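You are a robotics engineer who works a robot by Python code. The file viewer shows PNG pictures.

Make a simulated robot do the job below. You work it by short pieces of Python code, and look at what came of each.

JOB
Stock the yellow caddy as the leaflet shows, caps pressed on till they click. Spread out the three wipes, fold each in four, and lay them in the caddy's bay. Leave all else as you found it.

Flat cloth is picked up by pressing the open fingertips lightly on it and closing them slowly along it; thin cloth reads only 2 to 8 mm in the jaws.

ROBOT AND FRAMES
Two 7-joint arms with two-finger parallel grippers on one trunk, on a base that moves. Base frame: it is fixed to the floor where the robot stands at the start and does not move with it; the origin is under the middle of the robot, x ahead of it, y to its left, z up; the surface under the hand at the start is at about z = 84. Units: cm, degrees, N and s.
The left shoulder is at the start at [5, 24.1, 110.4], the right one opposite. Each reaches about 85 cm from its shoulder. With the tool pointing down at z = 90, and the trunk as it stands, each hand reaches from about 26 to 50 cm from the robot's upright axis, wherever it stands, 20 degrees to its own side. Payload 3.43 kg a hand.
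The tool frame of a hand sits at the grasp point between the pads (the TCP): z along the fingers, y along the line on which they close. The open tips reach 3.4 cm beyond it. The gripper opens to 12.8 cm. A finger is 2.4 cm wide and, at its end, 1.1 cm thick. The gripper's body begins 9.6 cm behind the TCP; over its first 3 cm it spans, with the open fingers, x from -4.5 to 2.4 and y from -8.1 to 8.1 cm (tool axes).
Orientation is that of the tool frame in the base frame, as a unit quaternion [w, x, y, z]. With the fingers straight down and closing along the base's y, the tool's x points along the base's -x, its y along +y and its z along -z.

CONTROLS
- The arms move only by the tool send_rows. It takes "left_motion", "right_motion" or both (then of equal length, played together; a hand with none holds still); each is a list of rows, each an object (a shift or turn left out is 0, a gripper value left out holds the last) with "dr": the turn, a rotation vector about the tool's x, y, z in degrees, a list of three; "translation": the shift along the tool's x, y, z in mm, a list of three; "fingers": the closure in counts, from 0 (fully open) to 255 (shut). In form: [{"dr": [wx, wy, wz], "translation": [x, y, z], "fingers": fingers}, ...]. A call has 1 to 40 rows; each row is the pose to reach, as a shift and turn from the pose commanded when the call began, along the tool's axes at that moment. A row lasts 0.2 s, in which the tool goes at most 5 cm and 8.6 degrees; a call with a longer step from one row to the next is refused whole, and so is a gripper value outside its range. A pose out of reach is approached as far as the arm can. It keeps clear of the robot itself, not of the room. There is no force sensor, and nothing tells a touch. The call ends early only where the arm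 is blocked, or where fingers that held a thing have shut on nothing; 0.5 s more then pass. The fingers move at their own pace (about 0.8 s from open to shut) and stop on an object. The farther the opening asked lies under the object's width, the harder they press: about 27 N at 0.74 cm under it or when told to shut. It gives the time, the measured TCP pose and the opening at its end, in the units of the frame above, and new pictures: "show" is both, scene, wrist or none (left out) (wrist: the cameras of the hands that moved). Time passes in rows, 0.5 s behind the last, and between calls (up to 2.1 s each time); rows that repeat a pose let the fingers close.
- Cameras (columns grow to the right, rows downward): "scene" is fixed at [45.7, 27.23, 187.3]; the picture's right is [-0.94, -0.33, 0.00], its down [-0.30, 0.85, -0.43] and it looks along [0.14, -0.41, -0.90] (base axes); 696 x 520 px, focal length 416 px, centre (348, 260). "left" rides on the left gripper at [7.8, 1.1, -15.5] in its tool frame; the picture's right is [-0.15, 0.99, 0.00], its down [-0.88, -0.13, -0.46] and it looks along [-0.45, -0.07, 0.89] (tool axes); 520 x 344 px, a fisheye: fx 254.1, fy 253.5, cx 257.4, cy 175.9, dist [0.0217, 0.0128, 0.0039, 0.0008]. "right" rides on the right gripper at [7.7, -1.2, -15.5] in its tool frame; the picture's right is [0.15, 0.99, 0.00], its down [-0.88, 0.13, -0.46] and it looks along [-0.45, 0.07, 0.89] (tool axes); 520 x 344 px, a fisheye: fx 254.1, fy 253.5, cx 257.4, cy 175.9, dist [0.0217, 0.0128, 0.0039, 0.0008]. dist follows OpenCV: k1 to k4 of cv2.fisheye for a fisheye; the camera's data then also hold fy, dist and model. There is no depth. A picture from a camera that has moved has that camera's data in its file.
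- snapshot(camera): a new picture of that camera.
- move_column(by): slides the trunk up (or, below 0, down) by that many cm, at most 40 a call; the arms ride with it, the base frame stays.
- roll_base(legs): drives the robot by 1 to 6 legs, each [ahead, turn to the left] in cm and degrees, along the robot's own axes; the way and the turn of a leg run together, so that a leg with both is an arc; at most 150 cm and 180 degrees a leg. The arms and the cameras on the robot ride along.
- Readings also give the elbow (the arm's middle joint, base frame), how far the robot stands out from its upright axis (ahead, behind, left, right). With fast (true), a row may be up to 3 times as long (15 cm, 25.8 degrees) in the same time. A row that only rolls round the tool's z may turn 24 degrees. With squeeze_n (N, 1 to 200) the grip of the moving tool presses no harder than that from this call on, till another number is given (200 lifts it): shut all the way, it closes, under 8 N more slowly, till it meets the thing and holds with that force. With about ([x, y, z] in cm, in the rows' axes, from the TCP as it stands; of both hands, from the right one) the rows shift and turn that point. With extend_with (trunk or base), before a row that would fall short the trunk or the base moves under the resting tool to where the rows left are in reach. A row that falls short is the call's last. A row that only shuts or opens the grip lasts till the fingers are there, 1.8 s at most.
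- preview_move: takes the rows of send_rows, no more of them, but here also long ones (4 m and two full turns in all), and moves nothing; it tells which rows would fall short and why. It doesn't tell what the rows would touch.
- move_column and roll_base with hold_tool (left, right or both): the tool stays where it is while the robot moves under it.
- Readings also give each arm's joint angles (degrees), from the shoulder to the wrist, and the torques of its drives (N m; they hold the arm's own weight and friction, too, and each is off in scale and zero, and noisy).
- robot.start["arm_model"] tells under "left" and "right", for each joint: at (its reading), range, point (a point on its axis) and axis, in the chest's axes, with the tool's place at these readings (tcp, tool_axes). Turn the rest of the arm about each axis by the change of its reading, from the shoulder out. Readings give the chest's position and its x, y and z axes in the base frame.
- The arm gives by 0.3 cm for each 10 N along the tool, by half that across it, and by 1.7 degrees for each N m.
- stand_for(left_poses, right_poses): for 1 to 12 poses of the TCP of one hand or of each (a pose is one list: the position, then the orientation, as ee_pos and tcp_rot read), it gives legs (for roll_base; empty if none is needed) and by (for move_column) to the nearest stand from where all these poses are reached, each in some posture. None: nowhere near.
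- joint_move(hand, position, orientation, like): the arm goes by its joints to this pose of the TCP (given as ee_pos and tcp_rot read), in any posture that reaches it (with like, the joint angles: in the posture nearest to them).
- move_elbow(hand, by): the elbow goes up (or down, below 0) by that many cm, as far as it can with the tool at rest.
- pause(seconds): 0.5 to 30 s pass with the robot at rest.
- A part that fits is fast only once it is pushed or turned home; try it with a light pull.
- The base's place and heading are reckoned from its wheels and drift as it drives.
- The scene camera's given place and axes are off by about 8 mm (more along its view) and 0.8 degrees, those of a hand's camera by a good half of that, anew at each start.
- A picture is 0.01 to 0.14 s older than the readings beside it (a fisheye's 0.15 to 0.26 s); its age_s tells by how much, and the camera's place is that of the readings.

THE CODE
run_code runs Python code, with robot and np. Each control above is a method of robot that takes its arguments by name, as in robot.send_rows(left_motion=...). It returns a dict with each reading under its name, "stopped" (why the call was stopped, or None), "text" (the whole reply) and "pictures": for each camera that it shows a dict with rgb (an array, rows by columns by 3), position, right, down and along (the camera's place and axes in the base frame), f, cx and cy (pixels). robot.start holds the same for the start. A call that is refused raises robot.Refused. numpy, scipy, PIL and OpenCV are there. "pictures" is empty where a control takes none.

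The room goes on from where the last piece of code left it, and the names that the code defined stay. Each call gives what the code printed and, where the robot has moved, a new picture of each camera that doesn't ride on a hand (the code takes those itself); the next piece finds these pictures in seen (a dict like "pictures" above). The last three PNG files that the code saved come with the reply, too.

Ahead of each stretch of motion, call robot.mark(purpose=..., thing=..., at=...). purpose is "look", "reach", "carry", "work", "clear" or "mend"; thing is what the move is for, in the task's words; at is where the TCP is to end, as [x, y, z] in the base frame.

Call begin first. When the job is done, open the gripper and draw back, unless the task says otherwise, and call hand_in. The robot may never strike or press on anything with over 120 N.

Request:
begin()

```text
The code runs in /workdir/runs/start0.
t: 0.0
left_ee_pos: [43.93, 3.08, 114.15]
left_tcp_rot: [-0.001, 0.0, 1.0, -0.001]
left_finger_gap: 12.8
left_joint angles: [136.6, 9.1, -108.7, 70.9, -43.8, 97.4, -122.9]
left_joint torques: [11.51, 1.14, 5.59, -3.99, 0.1, 0.06, -0.01]
left_elbow: [26.7, 27.1, 132.4]
right_ee_pos: [30.54, -21.31, 111.77]
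right_tcp_rot: [0.001, 0.0, 1.0, 0.0]
right_finger_gap: 12.8
right_joint angles: [-17.5, 133.7, 55.7, 115.9, -39.7, 94.1, -123.8]
right_joint torques: [6.35, 4.0, 4.27, -4.2, 0.11, -0.01, -0.06]
right_elbow: [12.9, -45.4, 131.6]
trunk travel left (down, up): [-27.5, 12.6]
robot x, y, heading: [-0.01, -0.06, -0.0]
stands out: [49.0, 28.0, 34.0, 52.0]
chest position: [0.0, 0.0, 110.42]
chest axes: [[1.0, 0.0, 0.0], [0.0, 1.0, 0.0], [0.0, 0.0, 1.0]]
at 0 s; pictures: scene
```

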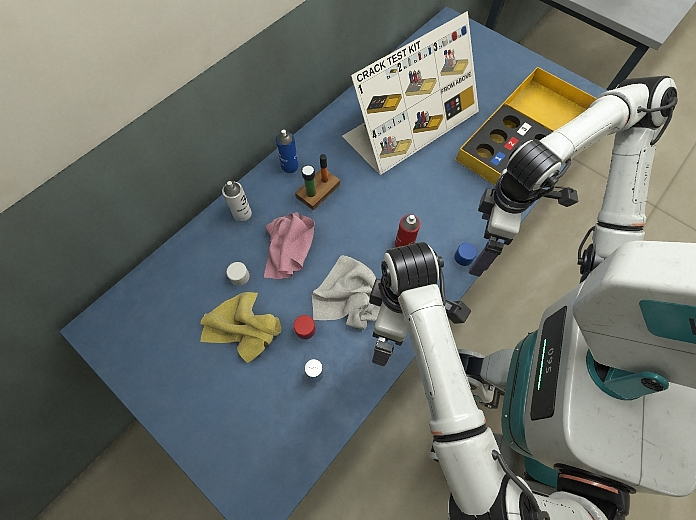

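```python
import numpy as np, cv2
from PIL import Image
print(robot.start.keys())
print(robot.start['arm_model'])
pics={}
for c in ['scene','left','right']:
    r=robot.snapshot(camera=c)
    p=r['pictures'][c]; pics[c]=p
    print(c,{k:v for k,v in p.items() if k!='rgb'})
def save(p,name,crop=None,s=1):
    im=Image.fromarray(p['rgb'] if isinstance(p,dict) else p)
    if crop: im=im.crop(crop)
    im=im.resize((int(im.width*s),int(im.height*s)),Image.LANCZOS)
    im.save(name)
save(pics['scene'],'a.png',(330,0,610,210),5)
save(pics['left'],'b.png',None,2.5)
save(pics['right'],'c.png',None,2.5)
```

```text
dict_keys(['stopped', 'text', 't', 'left_ee_pos', 'left_tcp_rot', 'left_finger_gap', 'left_joint angles', 'left_joint torques', 'left_elbow', 'right_ee_pos', 'right_tcp_rot', 'right_finger_gap', 'right_joint angles', 'right_joint torques', 'right_elbow', 'trunk travel left (down, up)', 'robot x, y, heading', 'stands out', 'chest position', 'chest axes', 'pictures', 'arm_model'])
{'left': {'at': [136.58, 9.08, -108.69, 70.86, -43.85, 97.44, -122.95], 'range': [[-66.0, 170.0], [-23.0, 147.0], [-147.0, 147.0], [2.0, 144.0], [-164.0, 164.0], [-115.0, 115.0], [-172.0, 172.0]], 'point': [[5.0, 17.67, 0.0], [5.0, 24.11, 0.0], [11.31, 25.58, 6.67], [26.71, 27.14, 22.01], [32.95, 20.06, 24.69], [43.96, 3.09, 27.33], [43.96, 3.09, 21.83]], 'axis': [[0.0, -1.0, 0.0], [-0.7264, 0.0, 0.6873], [-0.6787, -0.1579, -0.7173], [0.6533, 0.3165, -0.6878], [-0.5396, 0.8319, -0.1298], [0.839, 0.5441, -0.0013], [0.0009, 0.0009, 1.0]], 'slides': [False, False, False, False, False, False, False], 'tcp': [43.94, 3.07, 3.73], 'tool_axes': [[-1.0, -0.0002, 0.0009], [-0.0002, 1.0, -0.0009], [-0.0009, -0.0009, -1.0]]}, 'right': {'at': [-17.46, 133.68, 55.68, 115.88, -39.73, 94.11, -123.82], 'range':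 [[-66.0, 170.0], [-23.0, 147.0], [-147.0, 147.0], [2.0, 144.0], [-164.0, 164.0], [-115.0, 115.0], [-172.0, 172.0]], 'point': [[5.0, -17.68, 0.0], [5.0, -24.12, 0.0], [6.93, -30.84, 6.13], [12.86, -45.39, 21.23], [19.18, -38.24, 23.46], [30.5, -21.33, 24.95], [30.5, -21.33, 19.45]], 'axis': [[0.0, -1.0, 0.0], [-0.9539, 0.0, 0.3], [0.2072, -0.7232, 0.6589], [-0.6656, 0.3894, 0.6367], [0.5547, 0.8289, 0.073], [-0.831, 0.5562, -0.001], [0.0015, 0.0006, -1.0]], 'slides': [False, False, False, False, False, False, False], 'tcp': [30.53, -21.32, 1.35], 'tool_axes': [[-1.0, -0.0005, -0.0015], [-0.0005, 1.0, 0.0006], [0.0015, 0.0006, -1.0]]}}
scene {'position': array([ 45.7 ,  27.23, 187.3 ]), 'right': array([-0.9445, -0.3285,  0.    ]), 'down': array([-0.2959,  0.8508, -0.4343]), 'along': array([ 0.1427, -0.4102, -0.9008]), 'f': 416.3, 'cx': 348.0, 'cy': 260.0, 'age_s': 0.066}
left {'position': array([ 36.22,   4.13, 129.68]), 'right': array([ 1.465e-01,  9.893e-01, -3.000e-04]), 'down': array([ 0.8806, -0.1303,  0.4557]), 'along': array([ 0.4507, -0.067 , -0.8902]), 'f': 254.1, 'cx': 257.4, 'cy': 175.9, 'fy': 253.5, 'dist': array([0.0217, 0.0128, 0.0039, 0.0008]), 'model': 'fisheye', 'age_s': 0.217}
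right {'position': array([ 22.72, -22.42, 127.27]), 'right': array([-1.465e-01,  9.892e-01,  7.000e-04]), 'down': array([0.8795, 0.1299, 0.4579]), 'along': array([ 0.4529,  0.0677, -0.889 ]), 'f': 254.1, 'cx': 257.4, 'cy': 175.9, 'fy': 253.5, 'dist': array([0.0217, 0.0128, 0.0039, 0.0008]), 'model': 'fisheye', 'age_s': 0.222}
at 0 s; pictures: a.png, b.png, c.png
```

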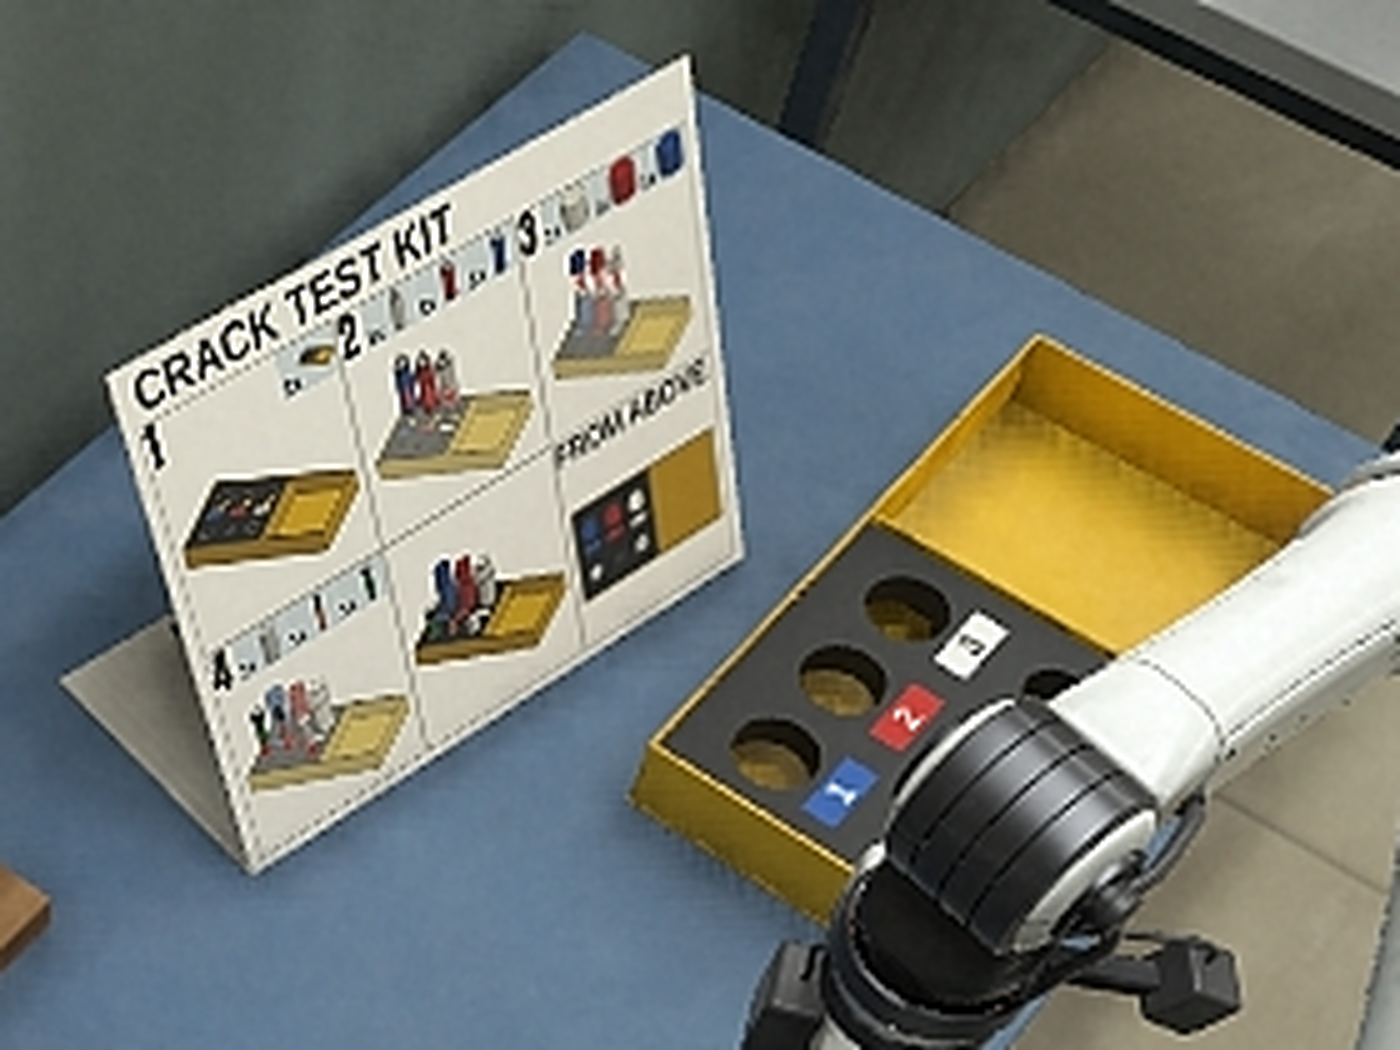

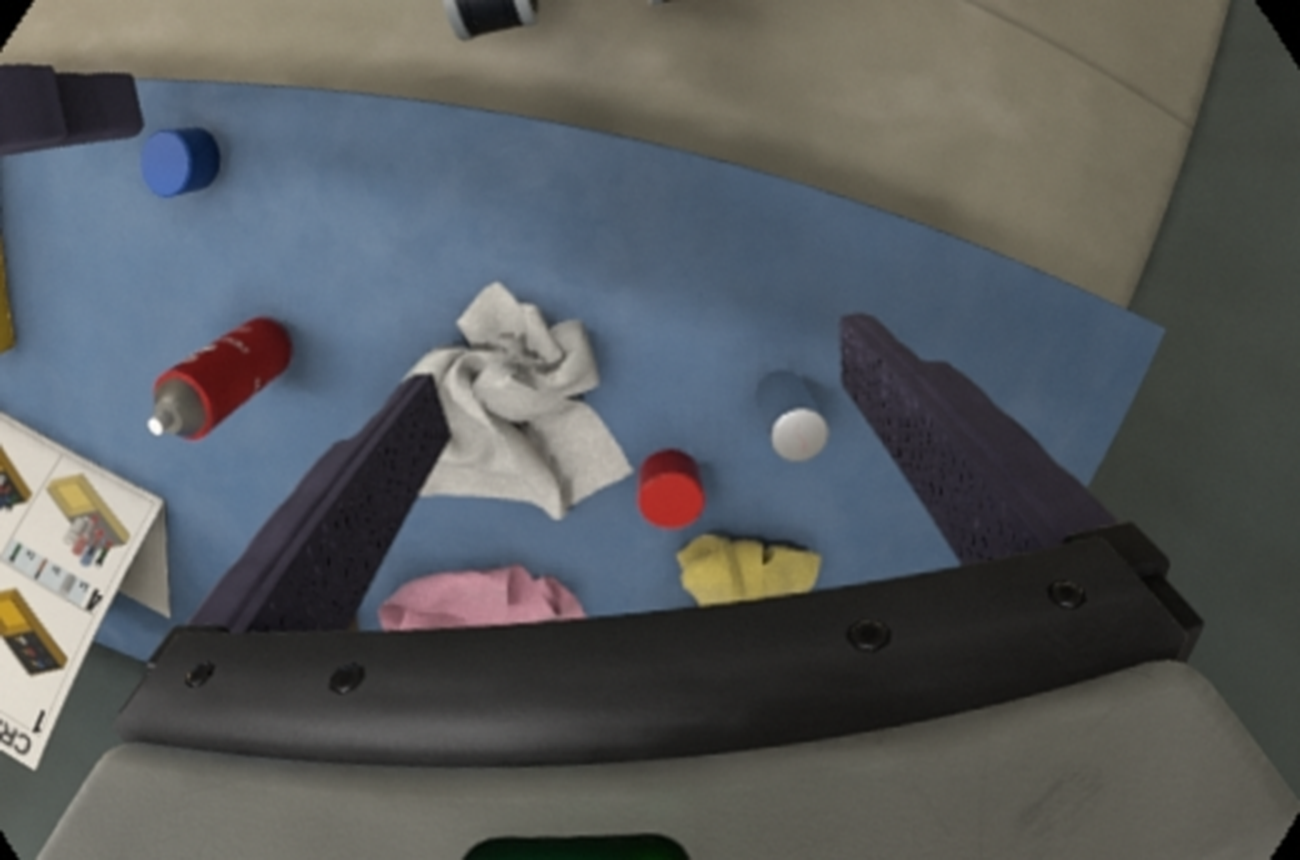

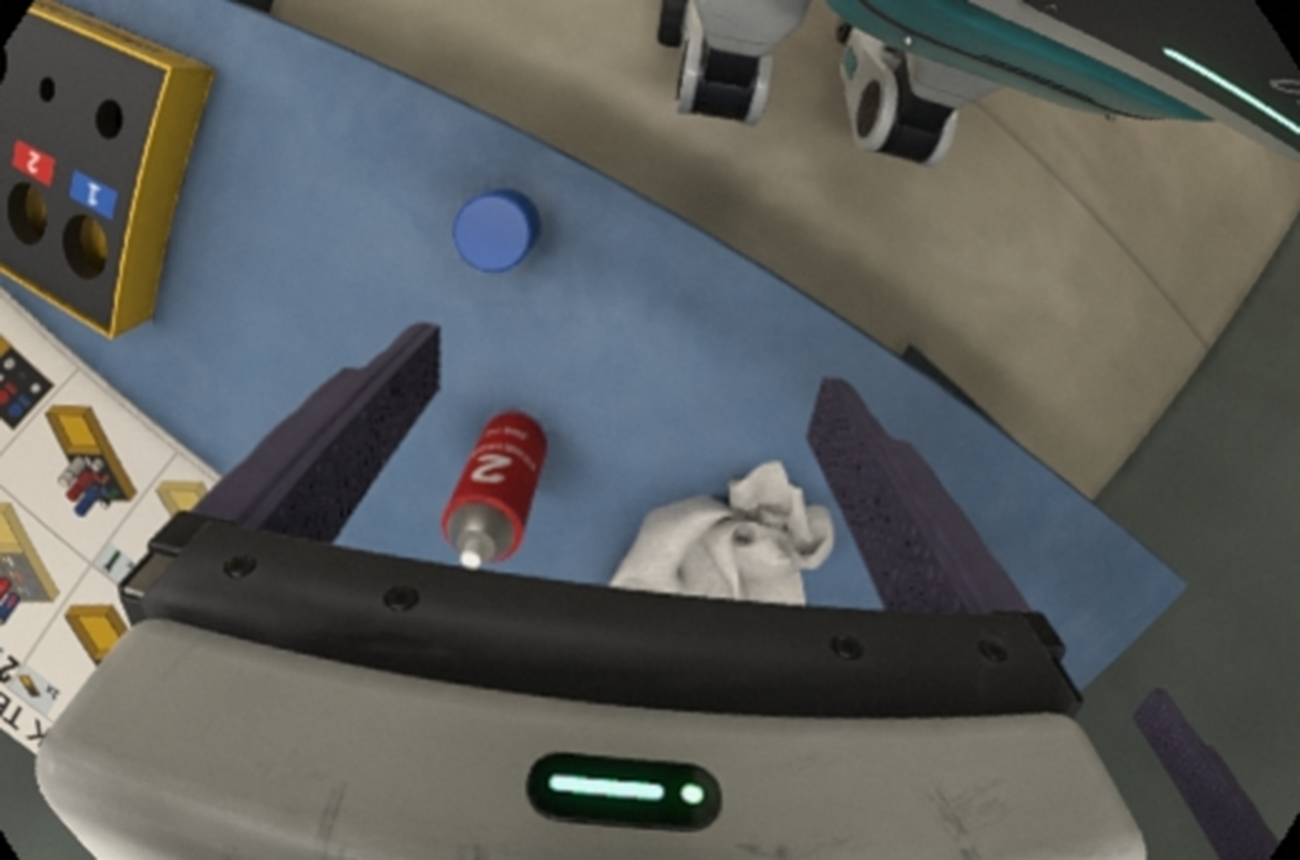

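```python
save(pics['scene'],'a.png',(180,110,500,400),4.5)
# average several scene frames
fr=[robot.snapshot(camera='scene')['pictures']['scene']['rgb'].astype(float) for i in range(8)]
avg=np.mean(fr,0).astype(np.uint8)
src=np.float32([[330+108/5,375/5],[330+688/5,55/5],[330+745/5,555/5],[330+253/5,875/5]])-0.5
W,H=1400,1050
M=cv2.getPerspectiveTransform(src,np.float32([[0,0],[W,0],[W,H],[0,H]]))
Image.fromarray(cv2.warpPerspective(avg,M,(W,H),flags=cv2.INTER_CUBIC)).save('b.png')
save(avg,'c.png',None,2)
```

```text
at 0 s; pictures: a.png, b.png, c.png
```

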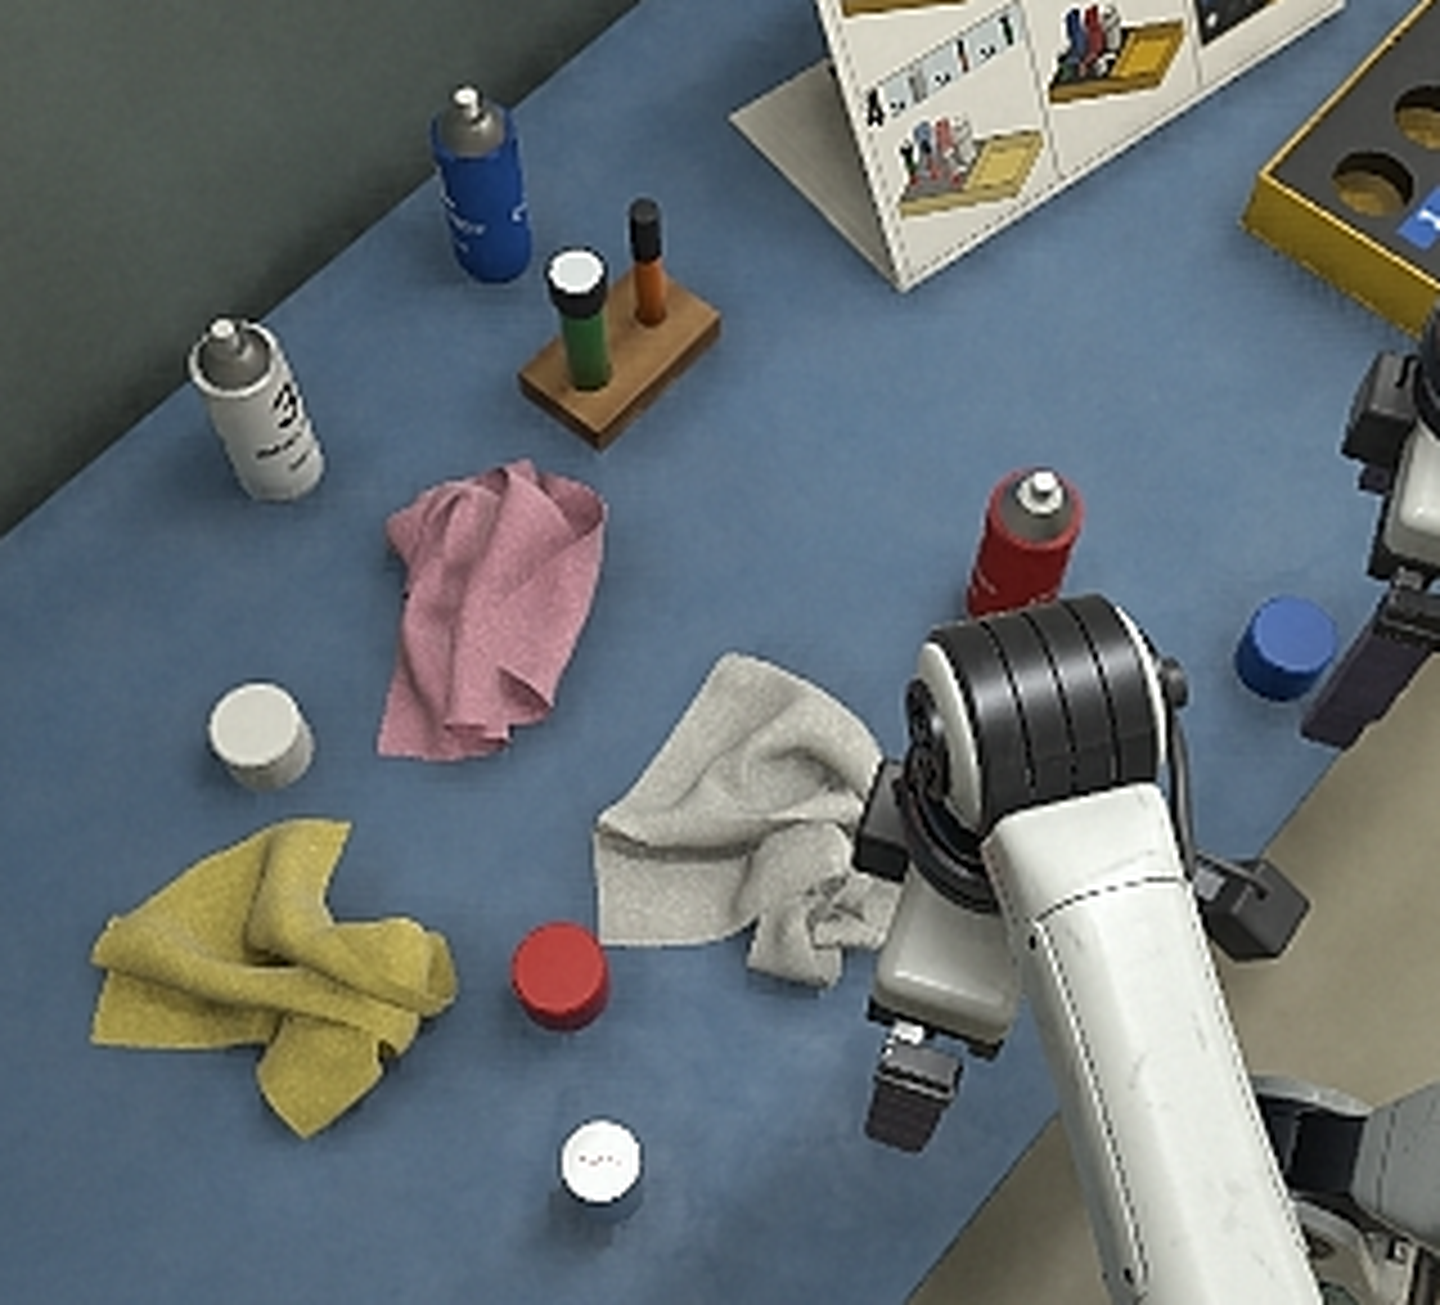

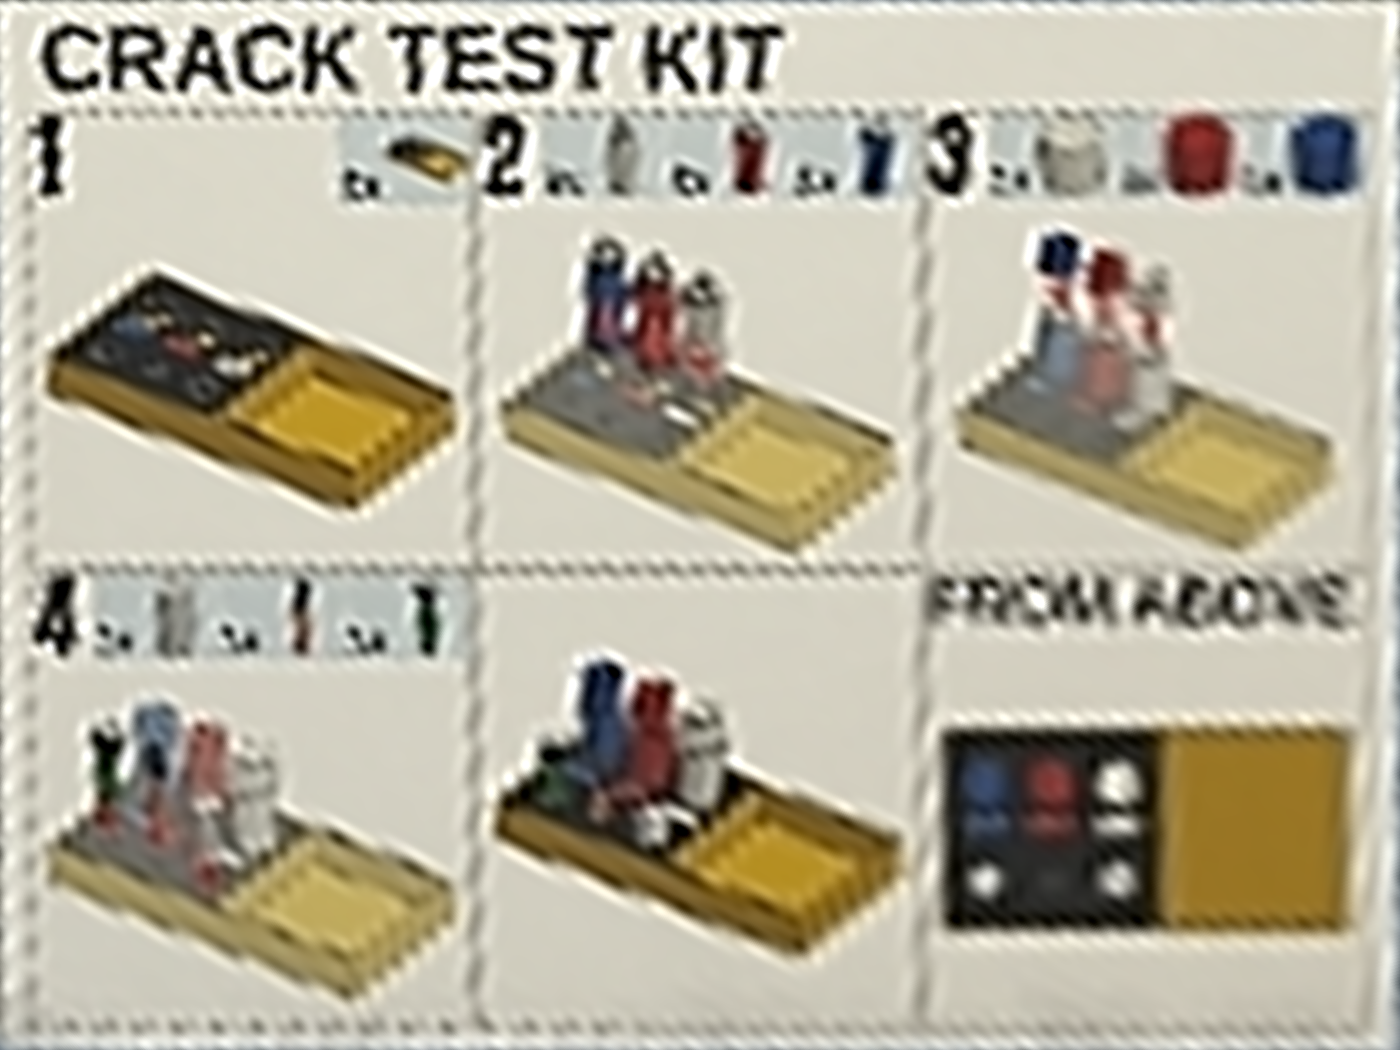

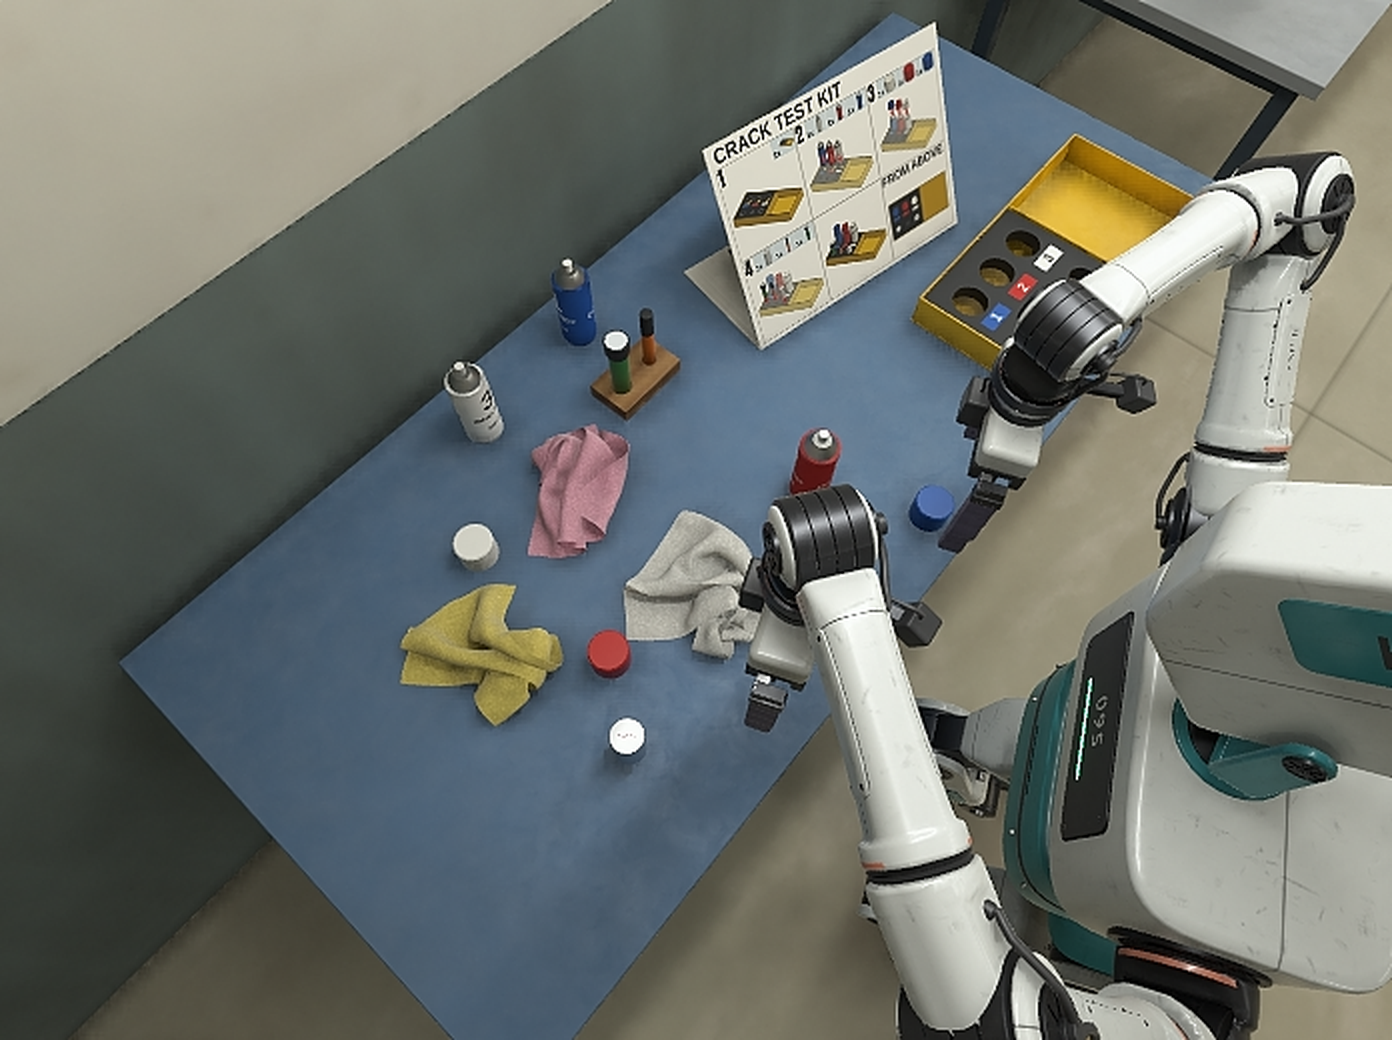

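```python
from scipy.spatial.transform import Rotation as Rot
def ray(p,u,v):
    if p.get('model')=='fisheye':
        K=np.array([[p['f'],0,p['cx']],[0,p['fy'],p['cy']],[0,0,1.]])
        xd=(u-p['cx'])/p['f']; yd=(v-p['cy'])/p['fy']; td=np.hypot(xd,yd)
        k=p['dist']; t=td
        for i in range(20):
            t=td/(1+k[0]*t**2+k[1]*t**4+k[2]*t**6+k[3]*t**8)
        s=np.sin(t)/max(td,1e-9)
        d=np.array([xd*s,yd*s,np.cos(t)])
    else:
        d=np.array([(u-p['cx'])/p['f'],(v-p['cy'])/p['f'],1.]); d/=np.linalg.norm(d)
    w=d[0]*np.array(p['right'])+d[1]*np.array(p['down'])+d[2]*np.array(p['along'])
    return np.array(p['position'],float), w/np.linalg.norm(w)
def onz(p,u,v,z):
    o,d=ray(p,u,v); return o+d*(z-o[2])/d[2]
def proj(p,X):
    X=np.atleast_2d(np.array(X,float))-p['position']
    x=X@p['right'];y=X@p['down'];z=X@p['along']
    if p.get('model')=='fisheye':
        r=np.hypot(x,y); t=np.arctan2(r,z); k=p['dist']
        td=t*(1+k[0]*t**2+k[1]*t**4+k[2]*t**6+k[3]*t**8)
        return np.stack([p['cx']+p['f']*td*x/np.maximum(r,1e-9),p['cy']+p['fy']*td*y/np.maximum(r,1e-9)],1).squeeze()
    return np.stack([p['cx']+p['f']*x/z,p['cy']+p['f']*y/z],1).squeeze()
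def tri(obs):
    A=np.zeros((3,3));b=np.zeros(3);rs=[]
    for p,u,v in obs:
        o,d=ray(p,u,v);P=np.eye(3)-np.outer(d,d);A+=P;b+=P@o;rs.append((o,P))
    X=np.linalg.solve(A,b)
    return X.round(2),[round(float(np.linalg.norm(P@(X-o))),2) for o,P in rs]
np.set_printoptions(precision=2,suppress=True,linewidth=150)
S,L,R=pics['scene'],pics['left'],pics['right']
def sa(x,y): return (S,180+x/4.5-.5,110+y/4.5-.5)
def sb(x,y): return (S,330+x/5-.5,y/5-.5)
def l(x,y): return (L,x/2.5-.5,y/2.5-.5)
def r_(x,y): return (R,x/2.5-.5,y/2.5-.5)
print('red nozzle',tri([sa(1043,484),l(155,427),r_(470,559)]))
print('blue cap top',tri([sa(1293,633),l(164,164),r_(492,233)]))
print('red cap top',tri([sa(559,968),l(671,500)]))
print('jar top',tri([sa(601,1160),l(799,435)]))
print('grey corner',tri([sa(601,944),l(632,470)]))
print('leaflet corner',tri([sa(903,292),l(163,500)]))
print('table corner', onz(L,1165/2.5,328/2.5,84), onz(R,1186/2.5,584/2.5,84),tri([l(1165,328),r_(1186,584)]))
print('caddy corner top',tri([sb(648,745),r_(112,337)]))
print('caddy corner bot',tri([sb(630,803),r_(155,320)]))
print('hole1',tri([sb(775,753),r_(86,245)]))
print('hole2',tri([sb(843,681),r_(28,212)]))
print('label1',tri([sb(842,793),r_(93,194)]))
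for n,(x,y) in dict(c1=(120,662),c2=(895,13),e1=(572,1038),e2=(452,1038),e3=(830,715),e4=(1214,180)).items():
    print(n,onz(S,x/2-.5,y/2-.5,84))
```

```text
red nozzle (array([ 47.4 , -29.93,  98.08]), [1.4, 1.36, 0.66])
blue cap top (array([ 30.33, -31.4 ,  87.38]), [1.92, 1.41, 0.6])
red cap top (array([66.81,  1.43, 82.19]), [0.64, 0.64])
jar top (array([59.37, 11.88, 87.76]), [0.94, 0.94])
grey corner (array([65.97, -2.03, 77.33]), [0.64, 0.64])
leaflet corner (array([ 62.31, -55.62,  78.55]), [1.26, 1.26])
table corner [54.88 50.23 84.  ] [54.54 48.02 84.  ] (array([56.36, 52.98, 80.84]), [0.4, 0.4])
caddy corner top (array([ 41.74, -68.86,  83.15]), [0.19, 0.19])
caddy corner bot (array([ 41.62, -67.68,  78.44]), [0.48, 0.48])
hole1 (array([ 33.72, -73.14,  80.82]), [0.15, 0.15])
hole2 (array([ 30.53, -80.92,  80.88]), [0.1, 0.1])
label1 (array([ 28.97, -71.48,  80.74]), [0.08, 0.08])
c1 [124.91  23.15  84.  ]
c2 [  61.72 -136.44   84.  ]
e1 [54.59 42.01 84.  ]
e2 [66.61 46.18 84.  ]
e3 [37.75 -0.03 84.  ]
e4 [  -0.4  -110.32   84.  ]
at 0 s; pictures: none, as the robot has not moved
```

```python
st=robot.start
def q2R(q): return Rot.from_quat([q[1],q[2],q[3],q[0]]).as_matrix()
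def R2q(M):
    q=Rot.from_matrix(M).as_quat(); return [float(q[3]),float(q[0]),float(q[1]),float(q[2])]
for h,p in (('left',L),('right',R)):
    P=np.array(st[h+'_ee_pos']);M=q2R(st[h+'_tcp_rot'])
    for s in (-1,1):
        for x in (-1.2,1.2):
            X=P+M@np.array([x,s*6.4,3.4])
            print(h,s,x,proj(p,X)*2.5, 'scene x2',proj(S,X)*2)
print(S['rgb'].shape,L['rgb'].shape)
for n,a in dict(grey=(sa(601,944),l(632,470)),grey2=(sa(596,828),l(558,519)),redcap=(sa(559,968),l(671,500)),jar=(sa(601,1160),l(799,435)),leaf=(sa(903,292),l(163,500)),leaf2=(sa(729,118),l(170,616)),yel=(sa(305,1137),l(820,555))).items():
    print(n,[onz(*o,84) for o in a],tri(a))
```

```text
left -1 -1.2 [467.35 445.26] scene x2 [804.25 595.84]
left -1 1.2 [448.76 381.6 ] scene x2 [827.99 603.43]
left 1 -1.2 [841.22 395.21] scene x2 [765.71 720.2 ]
left 1 1.2 [839.54 326.98] scene x2 [790.92 728.89]
right -1 -1.2 [446.62 397.85] scene x2 [979.7  444.27]
right -1 1.2 [448.31 329.68] scene x2 [1001.42  450.48]
right 1 -1.2 [820.04 447.31] scene x2 [956.42 544.62]
right 1 1.2 [838.62 383.82] scene x2 [979.37 551.6 ]
(520, 696, 3) (344, 520, 3)
grey [array([65.  , -0.83, 84.  ]), array([61.87, -0.75, 84.  ])] (array([65.97, -2.03, 77.33]), [0.64, 0.64])
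grey2 [array([67.85, -7.35, 84.  ]), array([65.82, -7.91, 84.  ])] (array([68.92, -9.09, 79.15]), [0.1, 0.1])
redcap [array([66.74,  1.28, 84.  ]), array([65.27,  2.07, 84.  ])] (array([66.81,  1.43, 82.19]), [0.64, 0.64])
jar [array([60.56, 10.56, 84.  ]), array([60.65, 13.27, 84.  ])] (array([59.37, 11.88, 87.76]), [0.94, 0.94])
leaf [array([ 62.32, -50.49,  84.  ]), array([ 58.85, -50.31,  84.  ])] (array([ 62.31, -55.62,  78.55]), [1.26, 1.26])
leaf2 [array([ 78.62, -61.06,  84.  ]), array([ 74.68, -60.25,  84.  ])] (array([ 79.74, -66.76,  78.52]), [1.09, 1.09])
yel [array([76.32, 14.73, 84.  ]), array([73.45, 14.97, 84.  ])] (array([76.7 , 15.08, 80.84]), [0.89, 0.89])
at 0 s; pictures: none, as the robot has not moved
```

```python
def avgshot(c,n=6):
    ps=[robot.snapshot(camera=c)['pictures'][c] for i in range(n)]
    p=dict(ps[-1]); p['rgb']=np.mean([q['rgb'].astype(float) for q in ps],0).round().astype(np.uint8); return p
from PIL import ImageDraw
def grid(p,name,crop,s,step=10,pts=None,lines=None):
    im=Image.fromarray(p['rgb']).crop(crop); im=im.resize((int(im.width*s),int(im.height*s)),Image.BICUBIC)
    d=ImageDraw.Draw(im)
    f=lambda u,v:((u+.5-crop[0])*s,(v+.5-crop[1])*s)
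    if step:
        for u in range(-(-crop[0]//step)*step,crop[2],step):
            x=f(u,0)[0]; d.line([x,0,x,8],fill=(255,255,0)); d.text((x+2,8),str(u),fill=(255,255,0))
        for v in range(-(-crop[1]//step)*step,crop[3],step):
            y=f(0,v)[1]; d.line([0,y,8,y],fill=(255,255,0)); d.text((10,y-4),str(v),fill=(255,255,0))
    if pts is not None:
        for q in np.atleast_2d(pts):
            x,y=f(*q); d.line([x-5,y,x+5,y],fill=(0,255,0)); d.line([x,y-5,x,y+5],fill=(0,255,0))
    if lines is not None:
        for ln in lines:
            d.line([f(*q) for q in ln],fill=(0,255,255))
    im.save(name)
S0=avgshot('scene');L0=avgshot('left');R0=avgshot('right')
for n,(x,y,z) in dict(blue=(492,255,84),white=(282,468,84),torch=(590,378,86),marker=(651,315,86),wcap=(258,725,88.5),pink=(495,610,84),yellow=(270,970,84),grey=(750,820,84),bluenoz=(466,97,99),whitenoz=(222,329,99)).items():
    X=onz(*sa(x,y),z); print(n,X,'uv',X[:2]@[.93,-.368],X[:2]@[.368,.93])
for n,(x,y,z) in dict(c1=(648,745,89),c2=(1037,335,89),mid=(872,515,89),h1=(775,753,88),h2=(843,681,88),h3=(907,608,88),l1=(253,875,84),l2=(745,555,84)).items():
    X=onz(*sb(x,y),z); print(n,X,'uv',X[:2]@[.93,-.368],X[:2]@[.368,.93])
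grid(L0,'a.png',(0,0,340,270),4.2,20)
grid(R0,'b.png',(0,0,340,270),4.2,20)
```

```text
blue [ 89.91 -44.21  84.  ] uv 99.88658520063379 -8.02890029780993
white [ 96.1  -23.88  84.  ] uv 98.16610086603832 13.154435171124959
torch [ 79.18 -35.71  86.  ] uv 86.78032582733955 -4.074135775930341
marker [ 77.2  -41.71  86.  ] uv 87.1458022295853 -10.383680067351872
wcap [87.67 -5.36 88.5 ] uv 83.50700959281158 27.277740395648287
pink [ 79.08 -18.82  84.  ] uv 80.46897105382172 11.60293357050041
yellow [82.24  6.79 84.  ] uv 73.98079120183775 36.58245569901619
grey [ 59.45 -10.81  84.  ] uv 59.2676627882873 11.822626514165327
bluenoz [ 89.68 -44.5   99.  ] uv 99.78171546431949 -8.380886271450686
whitenoz [ 96.1  -23.84  99.  ] uv 98.14658735906282 13.190653629093157
c1 [ 41.93 -63.71  89.  ] uv 62.437347330228846 -43.821208709980056
c2 [  24.84 -107.04   89.  ] uv 62.49098642755604 -90.411266286211
mid [ 32.48 -86.9   89.  ] uv 62.18512993550474 -68.86639180995262
h1 [ 34.47 -66.56  88.  ] uv 56.55440267495928 -49.21320955364027
h2 [ 31.6  -73.56  88.  ] uv 56.457112425483125 -56.779751185848355
h3 [ 28.86 -80.84  88.  ] uv 56.590902618753724 -64.55463669121052
l1 [ 62.33 -50.44  84.  ] uv 76.52871661578395 -23.97637782956062
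l2 [ 39.17 -86.32  84.  ] uv 68.18826850591432 -65.86078648388798
at 0 s; pictures: a.png, b.png
```

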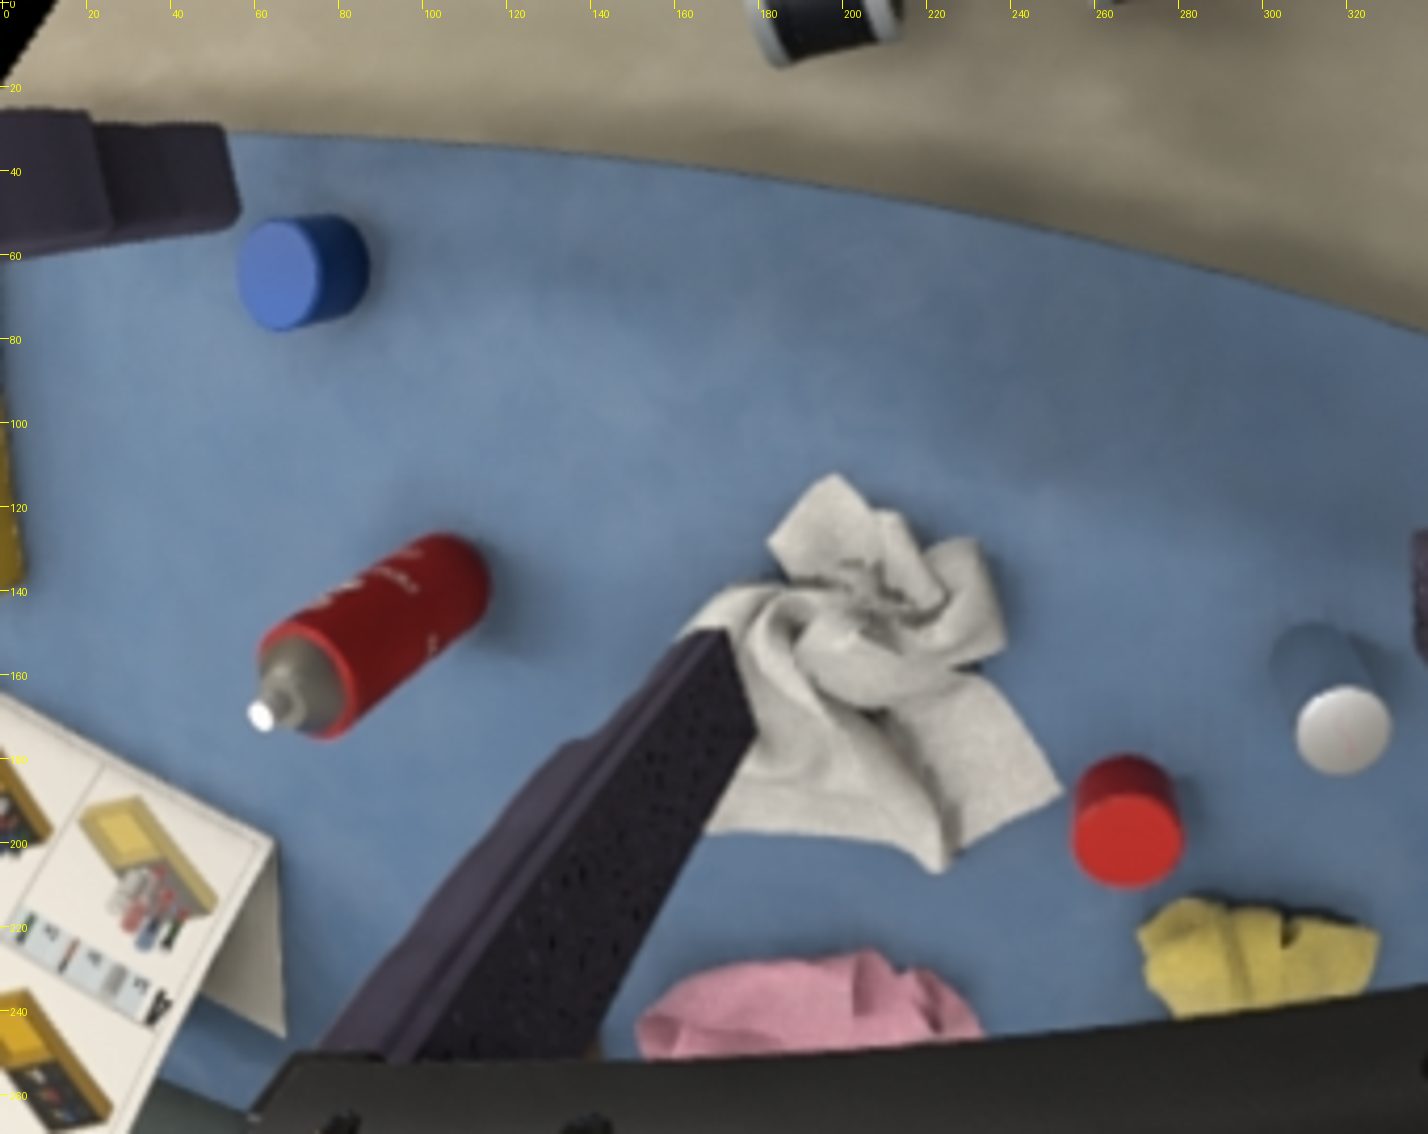

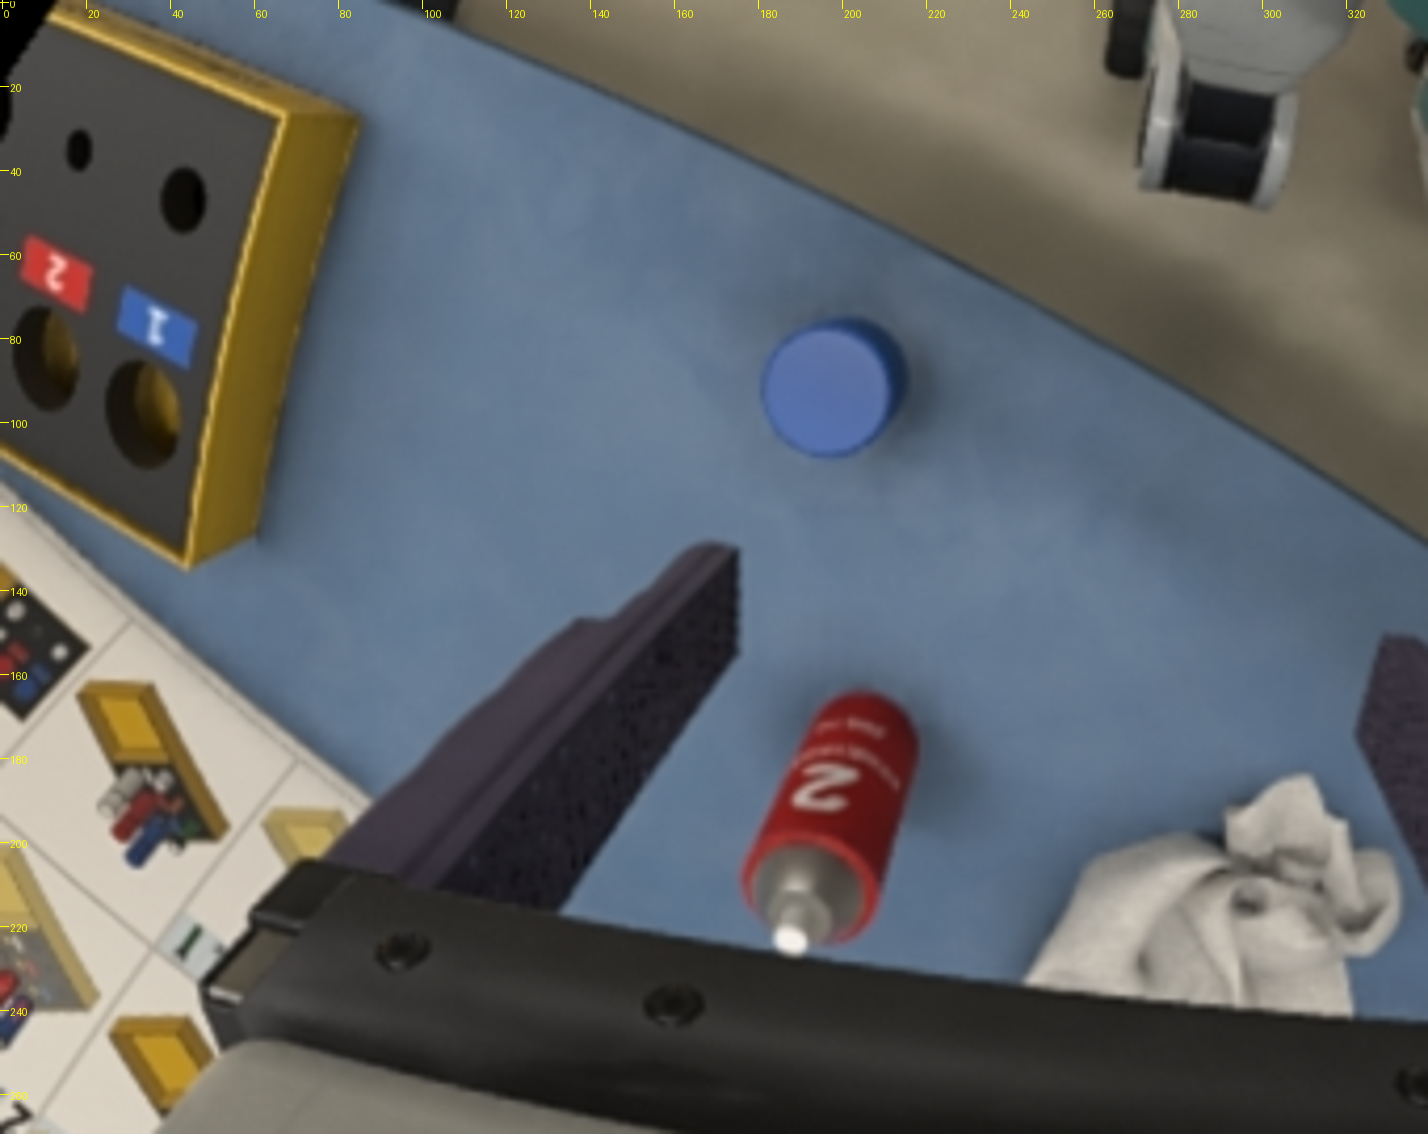

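```python
def toolpts(r,h,pts):
    return np.array(r[h+'_ee_pos'])+np.array(pts)@q2R(r[h+'_tcp_rot']).T
tp=[[x,y,3.4] for x in(-1.2,1.2) for y in (6.4,7.5)]
grid(S0,'a.png',(360,320,420,380),14,5,pts=proj(S0,toolpts(st,'left',tp)))
grid(S0,'b.png',(450,225,510,285),14,5,pts=proj(S0,toolpts(st,'right',tp)))
grid(L0,'c.png',(300,100,500,240),6,10,pts=proj(L0,toolpts(st,'left',tp)))
```

```text
at 0 s; pictures: a.png, b.png, c.png
```

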